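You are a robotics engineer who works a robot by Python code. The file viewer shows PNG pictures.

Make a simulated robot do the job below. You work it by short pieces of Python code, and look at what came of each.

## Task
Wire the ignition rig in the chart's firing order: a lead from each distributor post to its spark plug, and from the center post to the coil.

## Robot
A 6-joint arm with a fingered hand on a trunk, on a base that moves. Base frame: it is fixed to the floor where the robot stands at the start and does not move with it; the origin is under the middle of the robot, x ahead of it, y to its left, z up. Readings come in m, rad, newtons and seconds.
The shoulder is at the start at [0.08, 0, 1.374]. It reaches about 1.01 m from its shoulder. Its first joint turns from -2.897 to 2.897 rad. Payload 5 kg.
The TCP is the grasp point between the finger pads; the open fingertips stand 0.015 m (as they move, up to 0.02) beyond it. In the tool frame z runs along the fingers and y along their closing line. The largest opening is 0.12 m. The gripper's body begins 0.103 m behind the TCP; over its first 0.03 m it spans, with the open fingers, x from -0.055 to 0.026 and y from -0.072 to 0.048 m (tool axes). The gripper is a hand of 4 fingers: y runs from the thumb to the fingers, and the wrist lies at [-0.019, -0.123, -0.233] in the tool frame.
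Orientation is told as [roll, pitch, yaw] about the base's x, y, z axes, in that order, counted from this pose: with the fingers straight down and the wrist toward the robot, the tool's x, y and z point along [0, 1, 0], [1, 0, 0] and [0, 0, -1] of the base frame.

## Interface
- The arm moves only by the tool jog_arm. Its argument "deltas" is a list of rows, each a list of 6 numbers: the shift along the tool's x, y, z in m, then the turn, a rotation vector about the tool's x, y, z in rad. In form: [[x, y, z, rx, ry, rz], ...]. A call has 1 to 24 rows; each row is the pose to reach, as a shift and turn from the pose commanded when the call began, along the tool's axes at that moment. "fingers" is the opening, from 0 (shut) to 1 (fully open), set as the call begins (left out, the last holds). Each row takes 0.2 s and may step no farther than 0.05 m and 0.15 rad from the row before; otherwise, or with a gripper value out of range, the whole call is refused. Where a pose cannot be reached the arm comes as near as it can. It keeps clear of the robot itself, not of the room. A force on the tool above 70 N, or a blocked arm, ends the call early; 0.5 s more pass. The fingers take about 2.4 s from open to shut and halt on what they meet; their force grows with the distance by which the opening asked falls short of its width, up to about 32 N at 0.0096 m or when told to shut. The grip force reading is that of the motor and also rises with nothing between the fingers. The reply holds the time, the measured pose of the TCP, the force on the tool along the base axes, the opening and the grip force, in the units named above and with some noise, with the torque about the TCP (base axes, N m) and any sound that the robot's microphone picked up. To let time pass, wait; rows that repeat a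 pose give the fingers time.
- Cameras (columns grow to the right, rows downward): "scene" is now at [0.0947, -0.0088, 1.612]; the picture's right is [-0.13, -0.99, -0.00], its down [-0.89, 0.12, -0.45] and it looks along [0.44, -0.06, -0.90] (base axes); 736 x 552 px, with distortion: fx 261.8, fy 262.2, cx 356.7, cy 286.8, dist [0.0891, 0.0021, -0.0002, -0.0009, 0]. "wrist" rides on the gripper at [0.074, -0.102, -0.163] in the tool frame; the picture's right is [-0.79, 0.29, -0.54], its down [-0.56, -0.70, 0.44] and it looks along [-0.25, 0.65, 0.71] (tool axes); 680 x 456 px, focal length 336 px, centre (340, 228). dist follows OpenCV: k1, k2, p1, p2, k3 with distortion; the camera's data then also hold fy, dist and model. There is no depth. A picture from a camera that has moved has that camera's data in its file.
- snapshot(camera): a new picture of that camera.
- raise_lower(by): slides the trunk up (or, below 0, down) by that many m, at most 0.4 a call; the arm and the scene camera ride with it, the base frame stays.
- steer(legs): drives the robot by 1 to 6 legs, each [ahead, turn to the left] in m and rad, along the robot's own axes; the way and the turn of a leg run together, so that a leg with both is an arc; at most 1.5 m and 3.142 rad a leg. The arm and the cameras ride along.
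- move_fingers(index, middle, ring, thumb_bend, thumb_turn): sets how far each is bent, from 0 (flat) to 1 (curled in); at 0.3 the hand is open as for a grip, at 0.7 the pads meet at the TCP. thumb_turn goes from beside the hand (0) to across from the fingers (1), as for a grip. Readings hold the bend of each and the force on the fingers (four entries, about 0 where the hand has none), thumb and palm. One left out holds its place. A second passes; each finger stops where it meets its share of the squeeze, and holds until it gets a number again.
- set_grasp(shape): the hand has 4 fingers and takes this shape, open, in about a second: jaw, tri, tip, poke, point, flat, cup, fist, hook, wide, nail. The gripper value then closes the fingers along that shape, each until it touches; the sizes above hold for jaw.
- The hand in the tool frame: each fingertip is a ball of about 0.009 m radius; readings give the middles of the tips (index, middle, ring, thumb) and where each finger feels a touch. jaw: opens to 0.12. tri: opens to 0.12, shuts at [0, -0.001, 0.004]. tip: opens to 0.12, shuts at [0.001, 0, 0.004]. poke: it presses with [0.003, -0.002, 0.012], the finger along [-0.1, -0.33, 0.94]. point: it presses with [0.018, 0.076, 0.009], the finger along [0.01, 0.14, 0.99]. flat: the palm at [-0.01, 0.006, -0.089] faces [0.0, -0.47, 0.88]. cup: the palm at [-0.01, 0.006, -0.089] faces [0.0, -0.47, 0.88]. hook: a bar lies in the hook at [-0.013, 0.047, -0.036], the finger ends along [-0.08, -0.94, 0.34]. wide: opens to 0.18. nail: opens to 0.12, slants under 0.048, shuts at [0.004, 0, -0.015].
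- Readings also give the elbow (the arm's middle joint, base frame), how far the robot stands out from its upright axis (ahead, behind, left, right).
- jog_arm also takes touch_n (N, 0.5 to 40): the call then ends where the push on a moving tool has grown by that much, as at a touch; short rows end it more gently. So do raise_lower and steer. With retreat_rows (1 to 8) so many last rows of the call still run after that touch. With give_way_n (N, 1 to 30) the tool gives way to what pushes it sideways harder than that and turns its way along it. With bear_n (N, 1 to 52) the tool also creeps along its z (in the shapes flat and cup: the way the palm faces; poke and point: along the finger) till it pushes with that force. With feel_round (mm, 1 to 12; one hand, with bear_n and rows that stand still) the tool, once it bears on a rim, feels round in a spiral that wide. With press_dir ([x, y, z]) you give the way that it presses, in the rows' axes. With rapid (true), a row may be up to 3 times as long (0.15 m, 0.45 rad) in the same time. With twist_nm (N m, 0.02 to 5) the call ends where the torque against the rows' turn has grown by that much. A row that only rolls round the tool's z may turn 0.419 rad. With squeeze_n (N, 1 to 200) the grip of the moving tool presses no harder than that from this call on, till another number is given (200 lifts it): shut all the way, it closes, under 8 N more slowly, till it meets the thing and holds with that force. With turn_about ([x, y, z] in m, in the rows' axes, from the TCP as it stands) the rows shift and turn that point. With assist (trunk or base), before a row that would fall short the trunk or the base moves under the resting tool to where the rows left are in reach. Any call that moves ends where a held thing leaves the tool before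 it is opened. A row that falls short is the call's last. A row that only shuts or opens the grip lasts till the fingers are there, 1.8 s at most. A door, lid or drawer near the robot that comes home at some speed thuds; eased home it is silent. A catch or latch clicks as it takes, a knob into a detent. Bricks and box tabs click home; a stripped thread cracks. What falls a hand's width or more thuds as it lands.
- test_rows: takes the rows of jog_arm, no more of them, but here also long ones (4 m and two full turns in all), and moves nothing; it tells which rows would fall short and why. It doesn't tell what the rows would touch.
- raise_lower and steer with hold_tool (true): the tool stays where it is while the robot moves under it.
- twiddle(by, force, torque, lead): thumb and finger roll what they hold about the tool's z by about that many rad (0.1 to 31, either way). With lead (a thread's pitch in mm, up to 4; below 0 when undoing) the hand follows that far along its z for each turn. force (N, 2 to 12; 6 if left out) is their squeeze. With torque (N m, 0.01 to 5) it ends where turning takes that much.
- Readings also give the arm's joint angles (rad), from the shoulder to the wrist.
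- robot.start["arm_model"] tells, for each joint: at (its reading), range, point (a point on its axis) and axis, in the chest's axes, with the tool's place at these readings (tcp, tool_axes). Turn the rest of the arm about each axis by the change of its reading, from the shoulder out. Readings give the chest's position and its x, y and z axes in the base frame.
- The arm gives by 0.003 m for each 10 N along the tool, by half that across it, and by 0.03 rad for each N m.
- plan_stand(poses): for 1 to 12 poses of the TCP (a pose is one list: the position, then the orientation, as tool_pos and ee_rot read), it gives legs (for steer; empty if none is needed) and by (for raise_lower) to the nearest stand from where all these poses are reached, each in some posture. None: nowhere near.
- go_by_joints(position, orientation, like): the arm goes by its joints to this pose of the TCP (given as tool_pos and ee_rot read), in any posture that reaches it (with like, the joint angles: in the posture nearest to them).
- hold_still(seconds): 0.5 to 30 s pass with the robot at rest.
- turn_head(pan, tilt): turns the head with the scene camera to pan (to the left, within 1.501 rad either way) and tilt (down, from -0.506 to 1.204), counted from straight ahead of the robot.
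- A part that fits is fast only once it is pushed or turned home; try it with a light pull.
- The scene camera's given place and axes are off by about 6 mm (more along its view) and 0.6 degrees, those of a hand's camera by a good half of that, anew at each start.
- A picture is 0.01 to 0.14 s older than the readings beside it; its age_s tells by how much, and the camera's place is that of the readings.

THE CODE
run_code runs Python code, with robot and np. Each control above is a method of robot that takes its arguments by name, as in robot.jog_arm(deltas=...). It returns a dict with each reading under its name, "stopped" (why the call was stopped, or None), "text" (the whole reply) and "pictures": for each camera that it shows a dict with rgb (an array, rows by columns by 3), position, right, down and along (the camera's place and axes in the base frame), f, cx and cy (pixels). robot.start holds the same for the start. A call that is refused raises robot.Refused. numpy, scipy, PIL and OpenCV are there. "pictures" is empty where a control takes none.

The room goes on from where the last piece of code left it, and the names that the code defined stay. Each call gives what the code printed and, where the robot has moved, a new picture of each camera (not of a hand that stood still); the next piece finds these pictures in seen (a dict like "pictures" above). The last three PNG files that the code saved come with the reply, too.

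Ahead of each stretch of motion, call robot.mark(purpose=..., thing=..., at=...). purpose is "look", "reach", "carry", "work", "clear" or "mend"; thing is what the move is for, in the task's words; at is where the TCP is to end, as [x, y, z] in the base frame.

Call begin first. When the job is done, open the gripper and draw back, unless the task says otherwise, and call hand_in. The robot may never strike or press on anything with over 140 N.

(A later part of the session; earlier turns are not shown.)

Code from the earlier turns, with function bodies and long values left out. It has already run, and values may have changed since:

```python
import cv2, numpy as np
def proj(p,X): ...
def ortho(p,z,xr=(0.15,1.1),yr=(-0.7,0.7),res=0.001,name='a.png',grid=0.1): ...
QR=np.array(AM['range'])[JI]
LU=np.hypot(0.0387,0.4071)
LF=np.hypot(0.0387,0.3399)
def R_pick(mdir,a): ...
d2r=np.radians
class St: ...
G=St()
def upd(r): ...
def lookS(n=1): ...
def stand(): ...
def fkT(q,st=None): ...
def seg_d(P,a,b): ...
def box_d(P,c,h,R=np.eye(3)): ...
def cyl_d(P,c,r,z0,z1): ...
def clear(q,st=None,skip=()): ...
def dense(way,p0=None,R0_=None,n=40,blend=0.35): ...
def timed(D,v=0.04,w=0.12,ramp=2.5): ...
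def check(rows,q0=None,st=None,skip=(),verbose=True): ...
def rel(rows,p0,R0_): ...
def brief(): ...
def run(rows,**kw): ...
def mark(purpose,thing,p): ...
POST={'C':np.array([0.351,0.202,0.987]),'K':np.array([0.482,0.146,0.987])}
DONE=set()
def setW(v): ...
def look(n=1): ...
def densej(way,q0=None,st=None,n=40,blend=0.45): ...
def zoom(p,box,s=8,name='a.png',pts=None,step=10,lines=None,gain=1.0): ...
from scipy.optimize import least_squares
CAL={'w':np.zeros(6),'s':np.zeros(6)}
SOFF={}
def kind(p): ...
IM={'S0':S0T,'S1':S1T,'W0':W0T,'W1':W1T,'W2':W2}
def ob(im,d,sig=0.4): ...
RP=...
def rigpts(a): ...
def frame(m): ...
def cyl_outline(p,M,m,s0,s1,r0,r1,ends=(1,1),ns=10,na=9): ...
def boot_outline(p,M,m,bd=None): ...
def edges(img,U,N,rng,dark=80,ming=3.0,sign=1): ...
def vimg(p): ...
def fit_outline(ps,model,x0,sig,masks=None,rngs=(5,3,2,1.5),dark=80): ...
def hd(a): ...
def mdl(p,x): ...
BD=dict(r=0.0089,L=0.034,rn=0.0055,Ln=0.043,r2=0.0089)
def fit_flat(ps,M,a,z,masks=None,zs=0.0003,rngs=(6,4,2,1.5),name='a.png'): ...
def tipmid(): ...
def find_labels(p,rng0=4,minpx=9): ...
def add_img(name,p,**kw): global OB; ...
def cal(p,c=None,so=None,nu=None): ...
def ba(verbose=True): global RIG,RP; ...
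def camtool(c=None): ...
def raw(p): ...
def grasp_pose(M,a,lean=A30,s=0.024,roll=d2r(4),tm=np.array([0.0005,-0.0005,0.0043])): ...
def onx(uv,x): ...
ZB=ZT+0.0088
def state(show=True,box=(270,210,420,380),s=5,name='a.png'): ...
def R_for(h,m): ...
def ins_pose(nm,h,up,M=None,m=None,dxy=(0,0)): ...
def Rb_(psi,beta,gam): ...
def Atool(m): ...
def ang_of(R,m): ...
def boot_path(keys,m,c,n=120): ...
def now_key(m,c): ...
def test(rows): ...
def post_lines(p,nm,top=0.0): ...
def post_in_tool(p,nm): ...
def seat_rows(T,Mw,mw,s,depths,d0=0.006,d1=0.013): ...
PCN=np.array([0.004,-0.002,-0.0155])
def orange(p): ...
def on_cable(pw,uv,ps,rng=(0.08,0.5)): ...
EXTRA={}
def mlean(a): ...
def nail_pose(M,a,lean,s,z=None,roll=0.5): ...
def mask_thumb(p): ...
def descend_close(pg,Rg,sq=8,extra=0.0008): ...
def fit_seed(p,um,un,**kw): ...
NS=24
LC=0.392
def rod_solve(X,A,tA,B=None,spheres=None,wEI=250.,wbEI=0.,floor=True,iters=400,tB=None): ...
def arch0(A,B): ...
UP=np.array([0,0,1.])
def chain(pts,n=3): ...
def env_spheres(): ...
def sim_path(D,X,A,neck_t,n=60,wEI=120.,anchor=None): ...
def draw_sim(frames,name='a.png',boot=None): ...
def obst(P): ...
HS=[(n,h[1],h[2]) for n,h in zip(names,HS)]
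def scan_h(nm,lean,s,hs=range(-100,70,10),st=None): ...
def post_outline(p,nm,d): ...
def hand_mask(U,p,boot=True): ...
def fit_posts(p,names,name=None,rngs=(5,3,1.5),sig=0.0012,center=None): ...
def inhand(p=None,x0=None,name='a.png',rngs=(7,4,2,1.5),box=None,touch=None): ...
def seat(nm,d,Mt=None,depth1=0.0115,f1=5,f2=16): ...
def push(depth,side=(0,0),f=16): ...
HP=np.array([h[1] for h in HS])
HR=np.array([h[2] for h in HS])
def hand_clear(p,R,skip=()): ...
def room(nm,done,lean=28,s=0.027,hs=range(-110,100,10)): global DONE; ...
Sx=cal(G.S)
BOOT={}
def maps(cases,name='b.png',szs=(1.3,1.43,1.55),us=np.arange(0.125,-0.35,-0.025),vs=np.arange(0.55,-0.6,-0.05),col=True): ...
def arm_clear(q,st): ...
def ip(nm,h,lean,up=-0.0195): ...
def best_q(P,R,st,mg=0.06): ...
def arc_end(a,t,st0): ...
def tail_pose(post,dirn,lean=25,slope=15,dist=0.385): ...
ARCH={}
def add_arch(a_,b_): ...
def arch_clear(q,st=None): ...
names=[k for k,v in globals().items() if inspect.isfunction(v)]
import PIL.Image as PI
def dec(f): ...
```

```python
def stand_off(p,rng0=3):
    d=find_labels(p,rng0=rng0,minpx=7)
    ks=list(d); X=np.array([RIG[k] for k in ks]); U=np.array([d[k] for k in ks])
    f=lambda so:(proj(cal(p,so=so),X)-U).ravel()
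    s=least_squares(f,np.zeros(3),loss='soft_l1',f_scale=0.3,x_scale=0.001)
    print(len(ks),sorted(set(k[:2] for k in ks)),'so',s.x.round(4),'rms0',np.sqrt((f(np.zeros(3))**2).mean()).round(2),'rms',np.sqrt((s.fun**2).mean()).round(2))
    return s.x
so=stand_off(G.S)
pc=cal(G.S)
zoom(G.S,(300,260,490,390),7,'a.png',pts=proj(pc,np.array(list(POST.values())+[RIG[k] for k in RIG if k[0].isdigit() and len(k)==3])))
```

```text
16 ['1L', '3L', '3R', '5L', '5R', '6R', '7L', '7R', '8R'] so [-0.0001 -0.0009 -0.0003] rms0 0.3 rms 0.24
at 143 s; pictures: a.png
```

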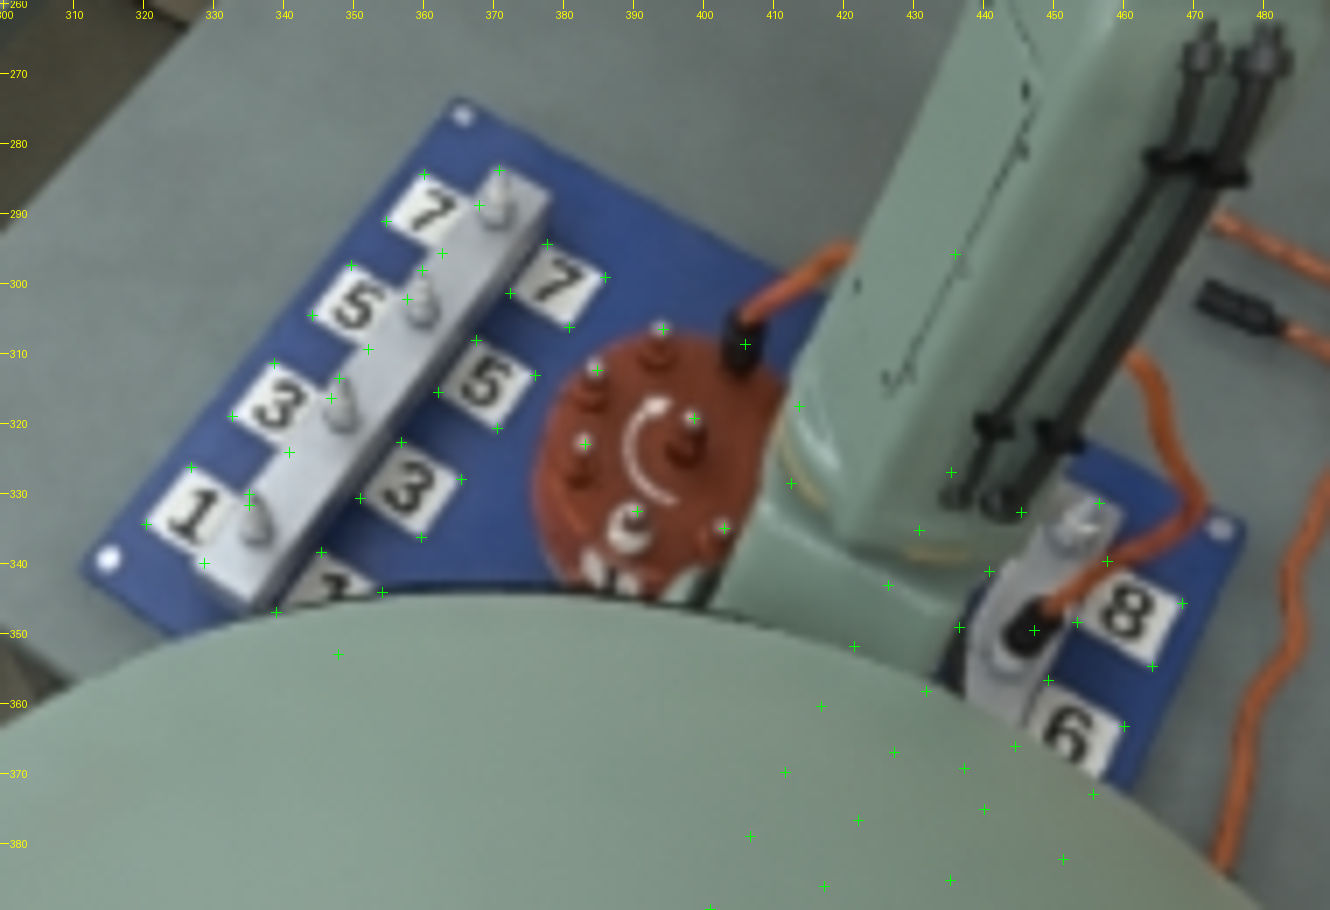

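```python
print(dec(room))
print(len(HP),len(HS), type(names), names[:3])
names=[h[0] for h in HS] if len(HS)==len(HP) else names
print(HP[:12],HR[:12])
for ln in (10,15,20,28):
    print(ln); print(room('D3',{'P6','D4'},lean=ln))
print(DONE)
X=ARCH['P6D4']; X=X[0] if isinstance(X,tuple) else X; print(np.array(X).round(3))
for ln in (10,15,20,25):
    p,R=nail_pose(*BOOT['L3'],ln,0.026)
    for z in (1.374,1.43,1.5):
        st=stand(); st=(st[0],st[1],st[2],z)
        q=best_q(p,R,st)
        print(ln,z,None if q is None else (q.round(2),clear(q,st,skip=('table',)),arm_clear(q,st).round(3),arch_clear(q,st),fkT(q,st)[2][[2,4]].round(3).tolist()))
```

```text
(nm,done,lean,s,hs) keep=DONE; DONE=set(done); m=mlean(d2r(lean)); Mt=(PCN+(m*s)); L112:; h=next(hs); MAP_ADD; goto 112; L194:; hand_clear(*ins_pose(nm,d2r(h),-0.0195,Mt,m),**map('skip',[nm]))[0]; out=h; h=it; DONE=keep; return out; h=map()
52 52 <class 'list'> ['Kof', 'Rc', 'ray']
[[ 0.005   0.012  -0.0145]
 [ 0.006   0.018  -0.0183]
 [ 0.007   0.024  -0.0222]
 [ 0.008   0.03   -0.026 ]
 [ 0.009   0.0343 -0.0347]
 [ 0.01    0.0387 -0.0433]
 [ 0.011   0.043  -0.052 ]
 [ 0.0127  0.0407 -0.063 ]
 [ 0.0143  0.0383 -0.074 ]
 [ 0.016   0.036  -0.085 ]
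 [ 0.003  -0.018  -0.0165]
 [ 0.003  -0.0253 -0.021 ]] [0.009  0.0095 0.01   0.0105 0.0107 0.0108 0.011  0.0117 0.0123 0.013  0.0105 0.011 ]
10
{-110: 0.0003, -100: -0.0012, -90: -0.0012, -80: 0.0003, -70: 0.0039, -60: 0.0024, -50: 0.0001, -40: -0.0016, -30: -0.0064, -20: -0.0066, -10: -0.0071, 0: -0.0033, 10: -0.0032, 20: -0.0085, 30: -0.014, 40: -0.0153, 50: -0.014, 60: -0.0117, 70: -0.0047, 80: -0.0011, 90: -0.0049}
15
{-110: 0.0009, -100: -0.0004, -90: -0.0004, -80: 0.0012, -70: 0.0046, -60: 0.005, -50: 0.0034, -40: -0.0013, -30: -0.0055, -20: -0.0054, -10: -0.0049, 0: -0.0016, 10: -0.0033, 20: -0.0087, 30: -0.0142, 40: -0.0144, 50: -0.0137, 60: -0.0083, 70: -0.0046, 80: 0.0006, 90: -0.0045}
20
{-110: 0.0015, -100: 0.0004, -90: 0.0004, -80: 0.002, -70: 0.0054, -60: 0.0078, -50: 0.005, -40: -0.0009, -30: -0.0045, -20: -0.0042, -10: -0.0027, 0: 0.0003, 10: -0.0035, 20: -0.0091, 30: -0.0136, 40: -0.0136, 50: -0.0134, 60: -0.008, 70: -0.0041, 80: 0.0011, 90: -0.0031}
28
{-110: 0.0024, -100: 0.0016, -90: 0.0017, -80: 0.0034, -70: 0.0068, -60: 0.0105, -50: 0.0051, -40: -0.0002, -30: -0.0028, -20: -0.0022, -10: 0.0007, 0: -0.0001, 10: -0.0042, 20: -0.0097, 30: -0.0124, 40: -0.013, 50: -0.0124, 60: -0.0073, 70: -0.0024, 80: 0.0025, 90: 0.0}
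{'D4', 'P6'}
[[0.377 0.051 0.931]
 [0.377 0.05  0.947]
 [0.377 0.048 0.963]
 [0.377 0.046 0.979]
 [0.377 0.044 0.996]
 [0.377 0.042 1.012]
 [0.377 0.041 1.028]
 [0.377 0.042 1.044]
 [0.377 0.044 1.061]
 [0.377 0.05  1.076]
 [0.378 0.057 1.09 ]
 [0.379 0.068 1.103]
 [0.38  0.081 1.113]
 [0.381 0.096 1.119]
 [0.382 0.112 1.122]
 [0.383 0.128 1.12 ]
 [0.384 0.144 1.116]
 [0.385 0.158 1.107]
 [0.386 0.17  1.097]
 [0.387 0.18  1.084]
 [0.387 0.189 1.07 ]
 [0.388 0.195 1.055]
 [0.388 0.2   1.039]
 [0.388 0.204 1.023]
 [0.388 0.208 1.007]]
10 1.374 (array([ 0.66,  0.52,  1.17,  0.35, -1.13, -0.3 ]), (0.026, 'fore', 'P6'), np.float64(0.035), {'P6D4': -0.03}, [[0.228, 0.071, 1.039], [0.566, 0.015, 1.041]])
10 1.43 (array([ 0.66,  0.53,  0.98,  0.38, -0.96, -0.37]), (0.061, 'fore', 'P6'), np.float64(0.056), {'P6D4': -0.026}, [[0.233, 0.071, 1.099], [0.565, 0.015, 1.041]])
10 1.5 (array([ 0.66,  0.63,  0.59,  0.5 , -0.7 , -0.54]), (0.063, 'cam', 'coil'), np.float64(0.064), {'P6D4': -0.003}, [[0.263, 0.065, 1.194], [0.565, 0.015, 1.041]])
15 1.374 (array([ 0.69,  0.53,  1.13,  0.44, -1.13, -0.32]), (0.027, 'fore', 'P6'), np.float64(0.039), {'P6D4': -0.023}, [[0.232, 0.063, 1.043], [0.568, -0.003, 1.035]])
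15 1.43 (array([ 0.69,  0.56,  0.92,  0.49, -0.97, -0.41]), (0.047, 'flange', 'chart'), np.float64(0.047), {'P6D4': -0.019}, [[0.239, 0.062, 1.105], [0.568, -0.003, 1.035]])
15 1.5 (array([ 0.69,  0.69,  0.46,  0.66, -0.69, -0.66]), (0.047, 'flange', 'chart'), np.float64(0.047), {'P6D4': 0.01}, [[0.28, 0.054, 1.211], [0.568, -0.003, 1.035]])
20 1.374 (array([ 0.72,  0.55,  1.07,  0.54, -1.14, -0.34]), (0.028, 'fore', 'P6'), np.float64(0.031), {'P6D4': -0.019}, [[0.237, 0.055, 1.048], [0.57, -0.021, 1.028]])
20 1.43 (array([ 0.72,  0.58,  0.85,  0.59, -0.98, -0.46]), (0.031, 'flange', 'chart'), np.float64(0.031), {'P6D4': -0.018}, [[0.247, 0.053, 1.112], [0.57, -0.021, 1.028]])
20 1.5 None
25 1.374 (array([ 0.75,  0.58,  1.01,  0.63, -1.14, -0.37]), (0.017, 'flange', 'chart'), np.float64(0.017), {'P6D4': -0.017}, [[0.243, 0.047, 1.054], [0.572, -0.037, 1.018]])
25 1.43 (array([ 0.75,  0.62,  0.76,  0.7 , -0.98, -0.52]), (0.017, 'flange', 'chart'), np.float64(0.017), {'P6D4': -0.012}, [[0.256, 0.044, 1.121], [0.572, -0.037, 1.018]])
25 1.5 None
at 143 s; pictures: none, as the robot has not moved
```

```python
def inhand(p=None,x0=None,name='a.png',rngs=(7,4,2,1.5),box=None,y0=-0.001,sig=(0.3,0.07,0.006,0.003,0.0005,0.0002)):
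    p=p or G.W; tips=p['tips']; ct=camtool(); ct['rgb']=p['rgb']
    th,ti=tips[3],tips[0]; e=(ti-th)/np.linalg.norm(ti-th); mid=(ti+th)/2+e*y0
    def pose(x):
        m=np.array([np.cos(x[0]),0,np.sin(x[0])]); m=m-e*(m@e); m/=np.linalg.norm(m)
        m=m*np.cos(x[1])+e*np.sin(x[1]); n=np.cross(m,e); n/=np.linalg.norm(n)
        return mid+e*x[4]+n*x[3]+m*x[2],m
    if x0 is None: x0=np.r_[G.ih[0],0,G.ih[2],G.ih[3],0,0.0089]
    f=lambda q,x: boot_outline(q,*pose(x),dict(BD,r=x[5],r2=x[5],rn=x[5]*0.61))
    tu=proj(ct,th)[0]
    mk=lambda U:(np.linalg.norm(U-tu,axis=1)>25)&(U[:,0]<tu[0]+28)&~((U[:,1]>tu[1])&(U[:,0]>tu[0]-24))
    x,sd,dat,q=fit_outline([ct],f,x0,sig,[mk],rngs)
    M,m=pose(x); G.ih=x; G.bM=M; G.bm=m; G.ihq=q
    print('in hand: lean %.1f skew %.1f s %.4f off %.4f y %.4f r %.4f'%(np.degrees(x[0]),np.degrees(x[1]),x[2],x[3],x[4],x[5]),'sd',np.r_[np.degrees(sd[:2]).round(1),(sd[2:5]*1000).round(1)],q,'M',M)
    if name:
        U=f(ct,x)[0]
        zoom(ct,box or (250,220,400,350),5,name,pts=U[dat[0][2]],lines=[proj(ct,np.array([M+m*0.03,M-m*0.06]))],gain=1.5)
    return M,m
def stz(z): s=stand(); return (s[0],s[1],s[2],z)
def rep(nm,p,R,zs=(1.32,1.374,1.43,1.48),skip=('table',),st=None):
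    for z in zs:
        s=stz(z) if st is None else (st[0],st[1],st[2],z)
        q=best_q(p,R,s)
        print(nm,z,None if q is None else (q.round(2).tolist(),clear(q,s,skip=skip),float(arm_clear(q,s).round(3)),arch_clear(q,s)))
print(LU,LF)
rep('D3',*ip('D3',-62,18),skip=('D3',)); rep('D3up',*ip('D3',-62,18,0.04),skip=('D3',))
for d in (20,30,40): rep('tail%d'%d,*tail_pose('D3',d),zs=(1.32,1.374,1.43))
for h in (-60,-75,-90): rep('P3 %d'%h,*ip('P3',h,30),skip=('P3',),zs=(1.32,1.374,1.43))
pg,Rg=nail_pose(*BOOT['L3'],18,0.026,roll=1.5)
rows=timed(densej([(np.array([0.62,0.19,1.08]),R_pick(d2r(95),d2r(25))),(pg+[0,0,0.10],Rg),(pg+[0,0,0.05],Rg)]))
c=check(rows); print([min(arch_clear(q).values()) for q in c['qs']]); print(np.array([r[0] for r in rows]).round(3))
zoom(G.S,(380,260,500,380),7,'a.png',lines=[proj(cal(G.S),ARCH['P6D4'])])
```

```text
0.4089353249598279 0.3420960391469039
D3 1.32 ([-0.45, -0.07, 2.28, -1.25, -1.56, -0.47], (0.008, 'thumb', 'D1'), 0.076, {'P6D4': 0.03})
D3 1.374 ([-0.45, -0.13, 2.16, -1.25, -1.5, -0.31], (0.008, 'thumb', 'D1'), 0.085, {'P6D4': 0.03})
D3 1.43 None
D3 1.48 None
D3up 1.32 ([-0.45, 0.03, 2.38, -1.25, -1.62, -0.66], (0.035, 'thumb', 'D4'), 0.073, {'P6D4': 0.035})
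D3up 1.374 ([-0.45, -0.06, 2.29, -1.25, -1.56, -0.49], (0.035, 'thumb', 'D4'), 0.116, {'P6D4': 0.035})
D3up 1.43 ([-0.45, -0.13, 2.17, -1.25, -1.51, -0.32], (0.035, 'thumb', 'D4'), 0.135, {'P6D4': 0.035})
D3up 1.48 None
tail20 1.32 None
tail20 1.374 None
tail20 1.43 None
tail30 1.32 ([-0.09, 0.99, 0.45, -0.67, -1.37, 1.81], (0.084, 'fore', 'D1'), 0.047, {'P6D4': 0.098})
tail30 1.374 None
tail30 1.43 None
tail40 1.32 ([-0.17, 0.86, 0.72, -0.65, -1.41, 1.65], (0.056, 'fore', 'D1'), 0.028, {'P6D4': 0.114})
tail40 1.374 ([-0.17, 0.95, 0.36, -0.69, -1.21, 1.82], (0.094, 'ring', 'board'), 0.095, {'P6D4': 0.139})
tail40 1.43 None
P3 -60 1.32 ([-0.75, 0.03, 2.04, -1.21, -1.77, -0.13], (0.015, 'thumb', 'P1'), 0.084, {'P6D4': 0.185})
P3 -60 1.374 ([-0.75, -0.01, 1.92, -1.18, -1.71, 0.02], (0.015, 'thumb', 'P1'), 0.092, {'P6D4': 0.185})
P3 -60 1.43 ([-0.75, -0.03, 1.78, -1.17, -1.65, 0.17], (0.015, 'thumb', 'P1'), 0.098, {'P6D4': 0.185})
P3 -75 1.32 None
P3 -75 1.374 ([-0.71, 0.12, 1.77, -1.23, -1.9, 0.12], (0.018, 'thumb', 'P1'), 0.083, {'P6D4': 0.177})
P3 -75 1.43 ([-0.71, 0.1, 1.63, -1.19, -1.85, 0.28], (0.018, 'thumb', 'P1'), 0.093, {'P6D4': 0.177})
P3 -90 1.32 None
P3 -90 1.374 None
P3 -90 1.43 None
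rows 15 clear (0.037, 'flange', 'chart', 13) joint margin 0.14 max step 0.11 end q [ 0.71  0.56  1.07  0.49 -1.13 -0.33]
[0.091, 0.082, 0.069, 0.057, 0.046, 0.034, 0.024, 0.015, 0.007, 0.001, -0.004, -0.006, -0.01, -0.013, -0.013]
[[0.478 0.296 1.222]
 [0.497 0.288 1.21 ]
 [0.525 0.273 1.19 ]
 [0.552 0.256 1.167]
 [0.576 0.237 1.143]
 [0.598 0.218 1.116]
 [0.617 0.199 1.088]
 [0.635 0.179 1.059]
 [0.65  0.16  1.029]
 [0.662 0.14  0.997]
 [0.671 0.121 0.964]
 [0.676 0.101 0.93 ]
 [0.678 0.092 0.895]
 [0.677 0.092 0.872]
 [0.677 0.092 0.864]]
at 143 s; pictures: a.png
```

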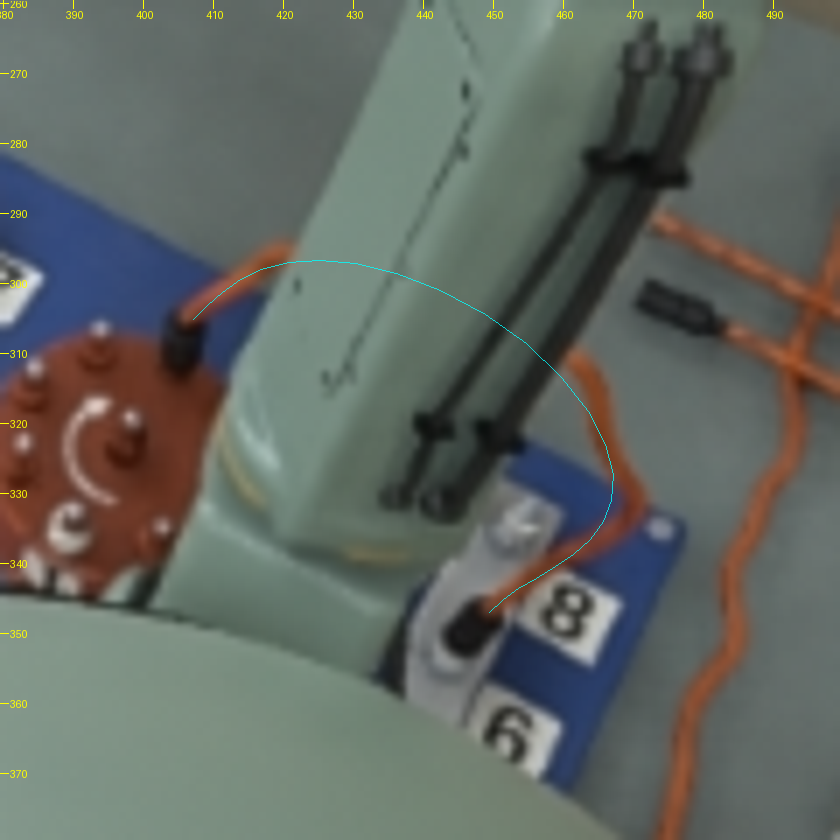

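```python
mark('reach','second lead',pg)
if test(rows):
    r=run(rows,fingers=0.27)
    look(2); p=raw(G.W)
    M3,a3=fit_flat([p],BOOT['L3'][0],BOOT['L3'][1],0.8295,[mask_thumb(G.W)],zs=0.001)
    print(M3,np.degrees(a3),G.tips[[0,3]])
```

```text
every row is in reach
t 146.0 p [0.6756 0.0927 0.866 ] F [-0.1 -0.2  0. ] w 0.0325 grip 0.1 stop None {}
boot [0.6767 0.1182 1.6179 0.8304] deg 92.7 sd [0.0005 0.0002 0.0095 0.0012] (30, 0.23)
[0.6767 0.1182 0.8304] 92.69908112750161 [[ 0.0034  0.0253 -0.0146]
 [ 0.0027 -0.0256 -0.0158]]
at 146 s; pictures: scene, wrist, a.png
```

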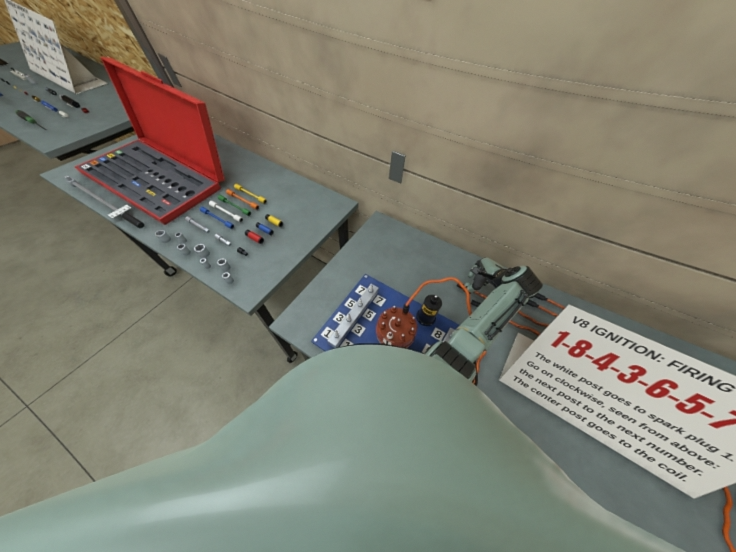

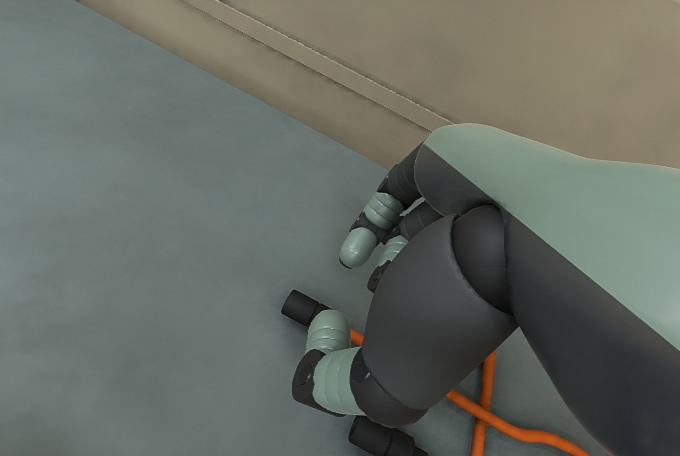

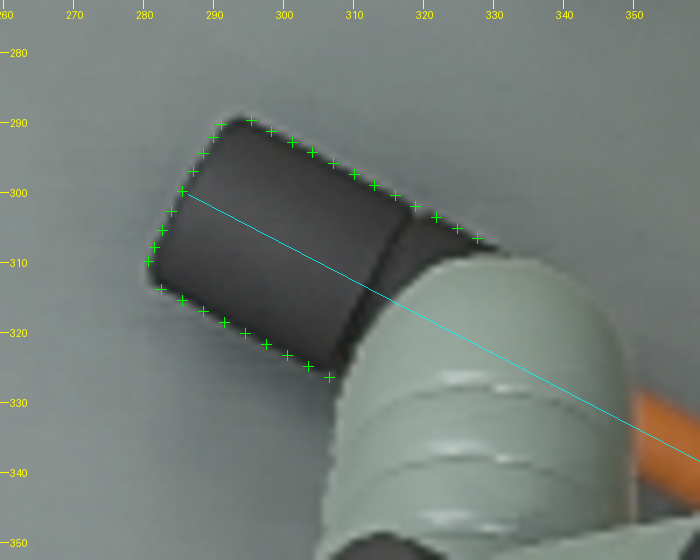

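```python
M3,a3=fit_flat([raw(G.W)],M3,a3,0.8288,[mask_thumb(G.W)],zs=0.0003,name=None)
pg,Rg=nail_pose(M3,a3,19,0.0265,roll=1.5)
ok=descend_close(pg,Rg,sq=8)
look(2); G.ih=np.array([d2r(19),0,0.0265,0,0]); inhand(); print(G.tips[[0,3]],G.r.get('touch'))
```

```text
boot [0.6774 0.1184 1.6208 0.8289] deg 92.9 sd [0.0002 0.0001 0.0098 0.0003] (30, 0.25)
t 150.1 p [0.6806 0.093  0.8147] F [-0.9  0.5  2.1] w 0.0323 grip 0.1 stop stopped in row 17: the force on the tool changed by as much as was asked; the commanded pose now lies on the row's line, as far along as the tool got {'touch': [[-0.0015, 0.0195, -0.0069], None, None, None]}
tips over table [0.0103 0.0116] [2.1, 0.1, 0.0, 0.1, 0.0, 0.1]
t 152.0 p [0.6794 0.0923 0.8142] F [-0.8  0.5  2.2] w 0.0117 grip 3.6 stop None {'touch': [[0.0039, 0.0084, -0.014], None, None, [0.0014, -0.011, -0.014]]}
ff [4.3, 0.0, 0.1, 0.1, 4.9, 0.0] tips over table [0.0096 0.0121]
in hand: lean 12.6 skew -2.8 s 0.0266 off -0.0011 y 0.0001 r 0.0088 sd [2.4 1.8 0.2 0.7 0.5] (29, 0.23) M [ 0.0302 -0.0064 -0.0112]
[[ 0.0049  0.0133 -0.0143]
 [ 0.0035 -0.0187 -0.0169]] [[0.0039, 0.0084, -0.014], None, None, [0.0014, -0.011, -0.014]]
at 152 s; pictures: scene, wrist, a.png
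```

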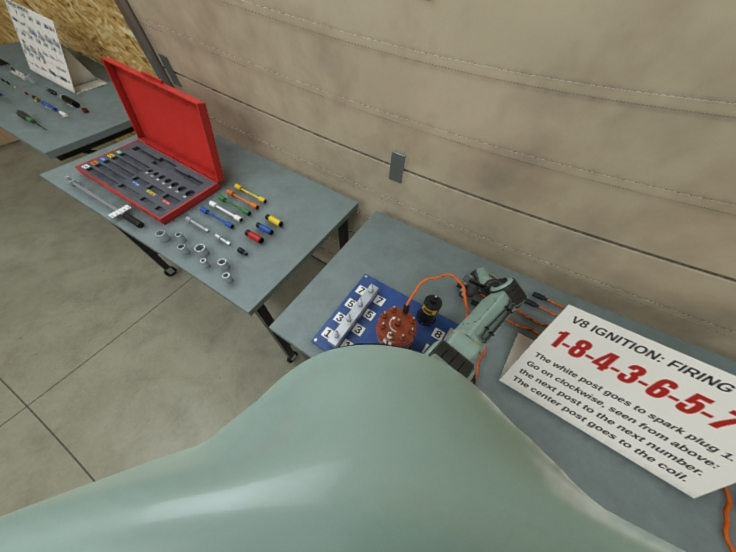

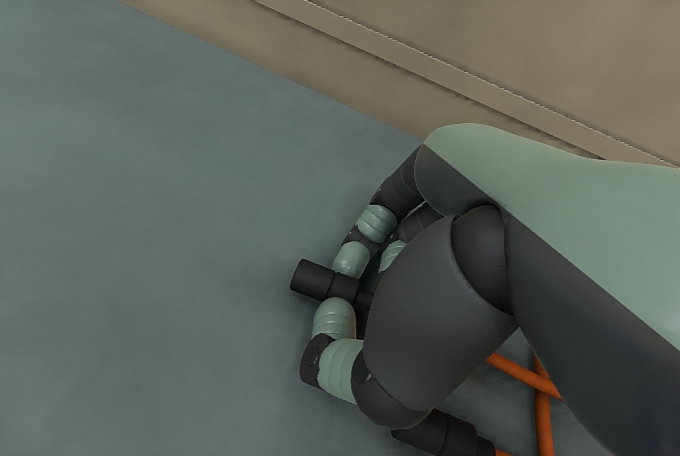

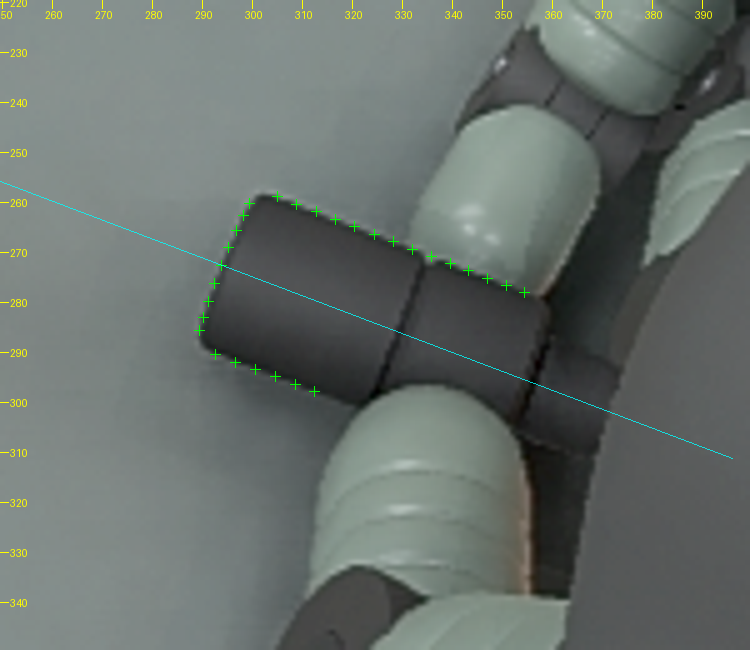

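```python
p=raw(G.W)
Mf,af=fit_flat([p],M3,a3,0.8288,[mask_thumb(G.W)],zs=0.001,name='a.png')
Mt=G.R.T@(Mf-G.p); mt=G.R.T@hd(af)
print(Mt,mt,np.degrees(np.arctan2(mt[2],mt[0])),np.degrees(np.arcsin(mt[1])), G.bm)
print(dec(fit_outline)); print(dec(boot_outline)); print(dec(cyl_outline)); print(dec(camtool))
```

```text
boot [0.6755 0.1167 1.6573 0.8322] deg 95.0 sd [0.0005 0.0001 0.007  0.001 ] (31, 0.24)
[ 0.03  -0.005 -0.009] [ 0.9463 -0.0365  0.3213] 18.753245725948844 -2.091361849978276 [ 0.972  -0.1078  0.2089]
(ps,model,x0,sig,masks,rngs,dark) x=np.array(x0,float); x0=x.copy(); sig=np.array(sig,float); L160:; p=next(ps); yield vimg(p); goto 160; L192:; imgs=[]; L204:; rng=next(rngs); dat=[]; L256:; k=next(enumerate(zip(ps,imgs)))#0; p=#1#0; img=#1; U=model(p,x)#0; N=#1; E=edges(img,U,N,rng,dark)#0; ok=#1; if FALSE masks goto 374; if NONE masks[k] goto 374; ok=(ok&=masks[k](U)); L374:; dat.append([E,N,ok]); goto 256; L416:; res=fn{(y) L74:; p=next(zip(ps,dat))#0; E=#1#0; N=#1; ok=#2; yield (((model(p,y)[0]-E)*N).sum(1)[ok]/0.4); goto 74; L172:; return np.concatenate(([]+[((y-x0)/sig)])); ok=?; N=?; E=?; p=?}; s=least_squares(res,x,loss='soft_l1',x_scale=sig); x=s.x; goto 204; L492:; n=sum(fn{(.0) L10:; d=next(.0); yield d[2].sum(); d[2].sum(); goto 10; L60:; return None}(dat)); if FALSE n goto 932; return [x,np.sqrt(np.diag(np.linalg.inv((s.jac.T@s.jac)))),dat,[int(n),round(float((np.sqrt(np.mean((s.fun[:n]**2)))*0.4)),2)]]; L932:; return [?,?,?,[?,None]]; p=?
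(p,M,m,bd) if TRUE bd goto 30; L30:; bd=BD; A=cyl_outline(p,M,m,0,bd['L'],bd['r'],bd['r2'],(1, 0),ns=14); B=cyl_outline(p,M,m,(bd['L']+0.003),bd['Ln'],bd['rn'],bd['rn'],(0, 1),ns=3,na=3); U=[]; Nn=[]; L158:; P=next([A,B])#0; T=#1; c=#2; u=proj(p,P); t=(proj(p,(P+(T*0.0001)))-u); n=np.stack([t[[:,1]],-t[[:,0]]],1); n=(n/=(np.linalg.norm(n,axis=1)[[:,None]]+1e-12)); n=(n*=np.sign(((u-proj(p,c))*n).sum(1))[[:,None]]); U.append(u); Nn.append(n); goto 158; L586:; return [np.concatenate(U),np.concatenate(Nn)]
(p,M,m,s0,s1,r0,r1,ends,ns,na) m=frame(m)#0; a=#1; b=#2; C=p['position']; w=(C-M); w=(w-(m*(w@m))); d=np.linalg.norm(w); e1=(w/d); e2=np.cross(m,e1); t=np.arccos(min(1,(r0/d))); P=[]; N=[]; L254:; sg=next((1, -1)); n=((np.cos(t)*e1)+((sg*np.sin(t))*e2)); L410:; k=next(np.linspace(0.06,0.94,ns)); P.append(((M-(m*(s0+((s1-s0)*k))))+(n*(r0+((r1-r0)*k))))); N.append(m); goto 410; L542:; goto 254; L550:; L586:; e=next([[ends[0],s0,r0,1],[ends[1],s1,r1,-1]])#0; s=#1; r=#2; sg=#3; if TRUE e goto 620; goto 586; L620:; c=(M-(m*s)); facing=((sg*((C-c)@m))>0); L708:; k=next(np.linspace(0.2,0.8,na)); if FALSE facing goto 790; goto 812; L790:; L812:; an=(-t+((2*t)*k)); P.append((c+(r*((np.cos(an)*e1)+(np.sin(an)*e2))))); N.append(((-np.sin(an)*e1)+(np.cos(an)*e2))); goto 708; L1088:; (t+(k*((2*np.pi)-(2*t)))); goto 586; L1096:; return [np.array(P),np.array(N),(M-((m*(s0+s1))/2))]
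(c) return cal(dict(position=CAM_P,right=CAM_R[[:,0]],down=CAM_R[[:,1]],along=CAM_R[[:,2]],f=335.6,cx=340.0,cy=228.0),c)
at 152 s; pictures: a.png
```

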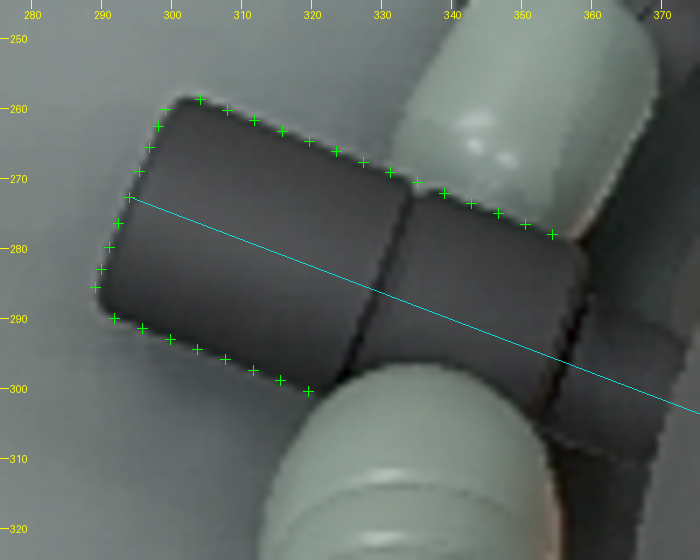

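```python
import functools
_ih=inhand
def inhand(p=None,x0=None,name='a.png',rngs=(7,4,2,1.5),box=None,sk=0.03):
    return _ih(p,x0,name,rngs,box,sig=(0.3,sk,0.006,0.003,0.0005,0.0002))
G.ih=np.array([d2r(17),0,0.0265,0,0]); inhand(name=None)
m=G.bm.copy(); c=PCN
k0=now_key(m,c); print(k0[0],np.degrees(k0[1:]))
P3_=lambda *a: np.array(a,float)
keys=[k0,(k0[0]+[0,0.003,0.025],k0[1],k0[2],k0[3]),(P3_(0.678,0.15,0.93),d2r(97),d2r(3),0)]
rows=timed(boot_path(keys,m,c),v=0.03,w=0.1,ramp=3)
check(rows,skip=('table',))
mark('carry','second lead',ip('D3',-62,18,0.03)[0])
r=run(rows,fingers=0.0,squeeze_n=30)
inhand(); print(r['finger forces'])
```

```text
in hand: lean 13.9 skew -1.7 s 0.0267 off -0.0011 y 0.0001 r 0.0088 sd [2.3 1.7 0.3 0.7 0.5] (29, 0.24) M [ 0.0303 -0.006  -0.0105]
[0.6799 0.0901 0.83  ] [98.0676 -5.2377  0.7363]
rows 8 clear (0.044, 'flange', 'chart', 0) joint margin 0.72 max step 0.10 end q [ 0.54  0.5   1.34  0.2  -1.22 -0.02]
t 154.1 p [0.6795 0.1506 0.9128] F [-0.7 -0.4 -1. ] w 0.0098 grip 13.2 stop None {'touch': [[0.0042, 0.0065, -0.0154], None, None, [0.0034, -0.0097, -0.0167]]}
in hand: lean 13.8 skew -1.8 s 0.0267 off -0.0012 y 0.0000 r 0.0088 sd [2.3 1.7 0.2 0.7 0.5] (29, 0.24) M [ 0.0303 -0.006  -0.0106]
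[15.6, 0.0, 0.1, 0.1, 15.6, 0.0]
at 154 s; pictures: scene, wrist, a.png
```

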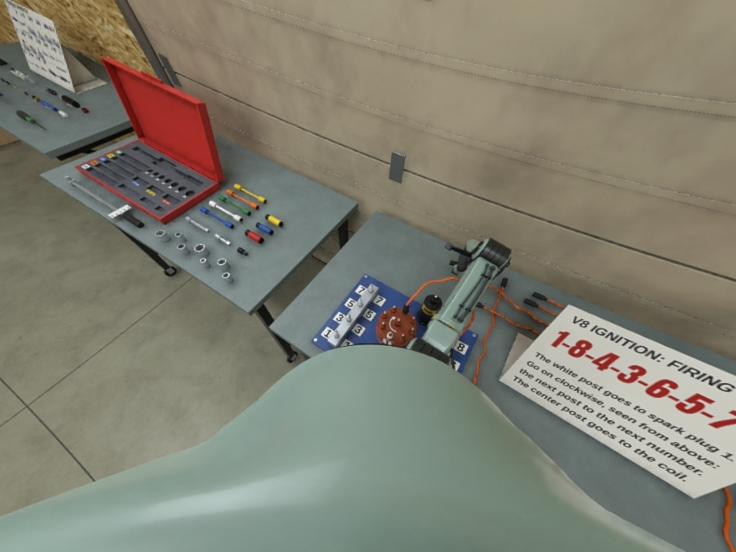

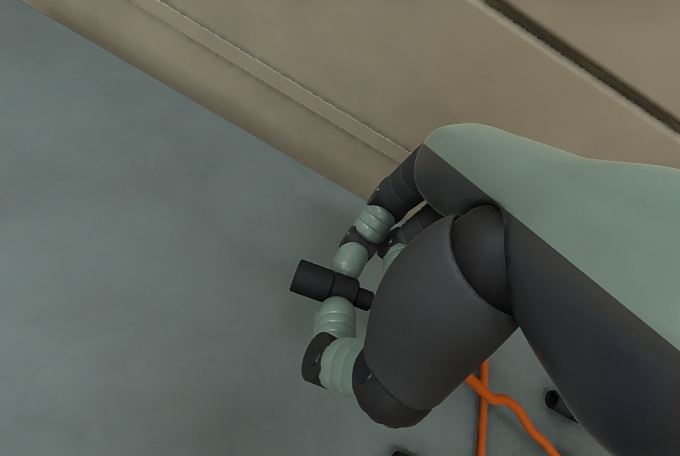

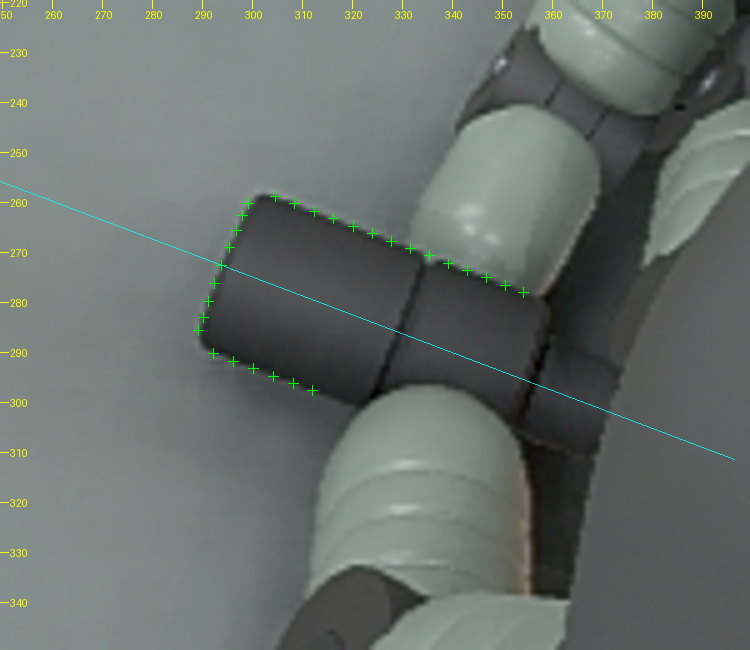

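```python
for k in ['rod_solve','sim_path','env_spheres','draw_sim','arc_end']:
    print('##',k,dec(globals()[k]))
print(NS,LC,UP)
lookS(1); zoom(G.S,(400,230,600,400),6,'a.png')
```

```text
## rod_solve (X,A,tA,B,spheres,wEI,wbEI,floor,iters,tB) ks=20000000.0; kc=3000000.0; sc=0.001; f=fn{(y) P=(y.reshape(-1,3)*sc); if NOT_NONE B goto 120; goto 190; L120:; L190:; P=np.r_[[[(A-(tA*ls_))],[A],P,[B]]]; g=np.zeros_like(P); e=np.diff(P,axis=0); l=np.linalg.norm(e,axis=1); t=(e/l[[:,None]]); E=((0.5*ks)*((l-ls_)**2).sum()); ge=((ks*(l-ls_)[[:,None]])*t); kb=np.full((len(t)-1),(1/ls_)); kb[0]=(kb[0]*=2); c=(t[:-1]*t[1:]).sum(1); E=(E+=(kb*(1-c)).sum()); STORE_SLICE; STORE_SLICE; STORE_SLICE; STORE_SLICE; E=(E+=(((wEI*ls_)*P[[2:,2]].sum())+(wbEI*P[(-1, 2)]))); g[[2:,2]]=(g[[2:,2]]+=(wEI*ls_)); g[(-1, 2)]=(g[(-1, 2)]+=wbEI); if FALSE floor goto 1312; on=(P[[:,0]]>0.145); d=(np.minimum(((P[[:,2]]-ZT)-0.006),0)*on); E=(E+=((0.5*kc)*(d*d).sum())); g[[:,2]]=(g[[:,2]]+=(kc*d)); L1312:; if NONE spheres goto 1732; L1322:; w_=next((0, 0.5)); Q=((P[2:-1]*(1-w_))+(P[3:]*w_)); D=(Q[[:,None]]-spheres[[None,:,:3]]); n=np.linalg.norm(D,axis=2); d=np.minimum(((n-spheres[[:,3]])-0.0035),0); E=(E+=((0.5*kc)*(d*d).sum())); gq=((kc*(d/n)[(Ellipsis, None)])*D).sum(1); STORE_SLICE; STORE_SLICE; goto 1322; L1728:; L1732:; if NOT_NONE B goto 1750; goto 1758; L1750:; L1758:; return [g[2:],(g[2:-1].ravel()*sc)]}; if NOT_NONE B goto 80; goto 88; L80:; L88:; y=(X[1:-1].ravel()/sc); s=minimize(f,y,jac=True,method='L-BFGS-B',options=dict(maxiter=iters,maxcor=30,ftol=1e-13,gtol=1e-06)); P=(s.x.reshape(-1,3)*sc); if NOT_NONE B goto 280; return np.r_[[[A],P]]; L280:; return np.r_[[[A],P,[B]]]
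## sim_path (D,X,A,neck_t,n,wEI,anchor) out=[]; E=env_spheres(); E=E[(np.linalg.norm((E[[:,:3]]-A),axis=1)>0.045)]; L256:; i=next(np.linspace(0,(len(D)-1),n).round().astype(int)); p=D[i]#0; R=#1; S=np.r_[[np.c_[[(p+(HSP[[:,:3]]@R.T)),HSP[[:,3]]]],E]]; B=(p+(R@neck_t)); X=(X+((np.linspace(0,1,(NS+1))[[:,None]]**2)*(B-X[-1]))); X=rod_solve(X,A,UP,B,S,wEI,iters=250); out.append([X,S,p,R]); goto 256; L622:; return out
## env_spheres () S=[]; L46:; k=next(POST.items())#0; c=#1; L60:; dz=next((0.004, 0.014, 0.026)); S.append(np.r_[[(c-[0,0,dz]),0.006]]); goto 60; L152:; if TRUE (k in DONE) goto 180; goto 46; L180:; L196:; dz=next((-0.01, 0.004)); yield np.r_[[(c+[0,0,dz]),0.009]]; goto 196; L260:; S=(S+=[]); goto 46; L278:; C=POST['C']; S.append(np.r_[[C[0],C[1],(C[2]-0.075),0.04]]); L480:; t=next(((np.arange(12)*np.pi)/6)); S.append(np.r_[[(C[:2]+(0.045*hd(t)[:2])),(C[2]-0.06),0.021]]); goto 480; L616:; L624:; dz=next((0.055, 0.08, 0.105, 0.13)); S.append(np.r_[[(POST['K']-[0,0,dz]),0.026]]); goto 624; L730:; return np.array(S); dz=?
## draw_sim (frames,name,boot) W=330; sh=Image.new('RGB',[(W*len(frames)),(W*2)],(235, 235, 235)); D=ImageDraw.Draw(sh); k=(W/0.66); L166:; j=next(enumerate(frames))#0; X=#1#0; S=#1; p=#2; R=#3; L234:; row=next(enumerate([fn{(P) return [((j*W)+((0.45-P[1])*k)),((0.7-P[0])*k)]},fn{(P) return [((j*W)+((0.45-P[1])*k)),(W+((1.42-P[2])*k))]}]))#0; f=#1; L248:; s=next(S); x=f(s)#0; y=#1; D.ellipse([(x-(s[3]*k)),(y-(s[3]*k)),(x+(s[3]*k)),(y+(s[3]*k))],outline=(120, 150, 130)); goto 248; L380:; if NONE boot goto 484; D.line([f((p+(R@boot[0]))),f((p+(R@boot[1])))],fill=(0, 0, 0),width=8); L484:; L520:; P=next(X); yield f(P); goto 520; L544:; D.line([],fill=(230, 90, 20),width=3); goto 234; L566:; goto 166; L574:; sh.save(name); return None; P=?
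## arc_end (a,t,st0) x=st0[:3]#0; y=#1; h=#2; if FALSE (abs(t)>1e-06) goto 162; goto 168; L162:; L168:; dx=[a,0]#0; dy=#1; return [((x+(dx*np.cos(h)))-(dy*np.sin(h))),((y+(dx*np.sin(h)))+(dy*np.cos(h))),(h+t)]
24 0.392 [0. 0. 1.]
at 155 s; pictures: a.png
```

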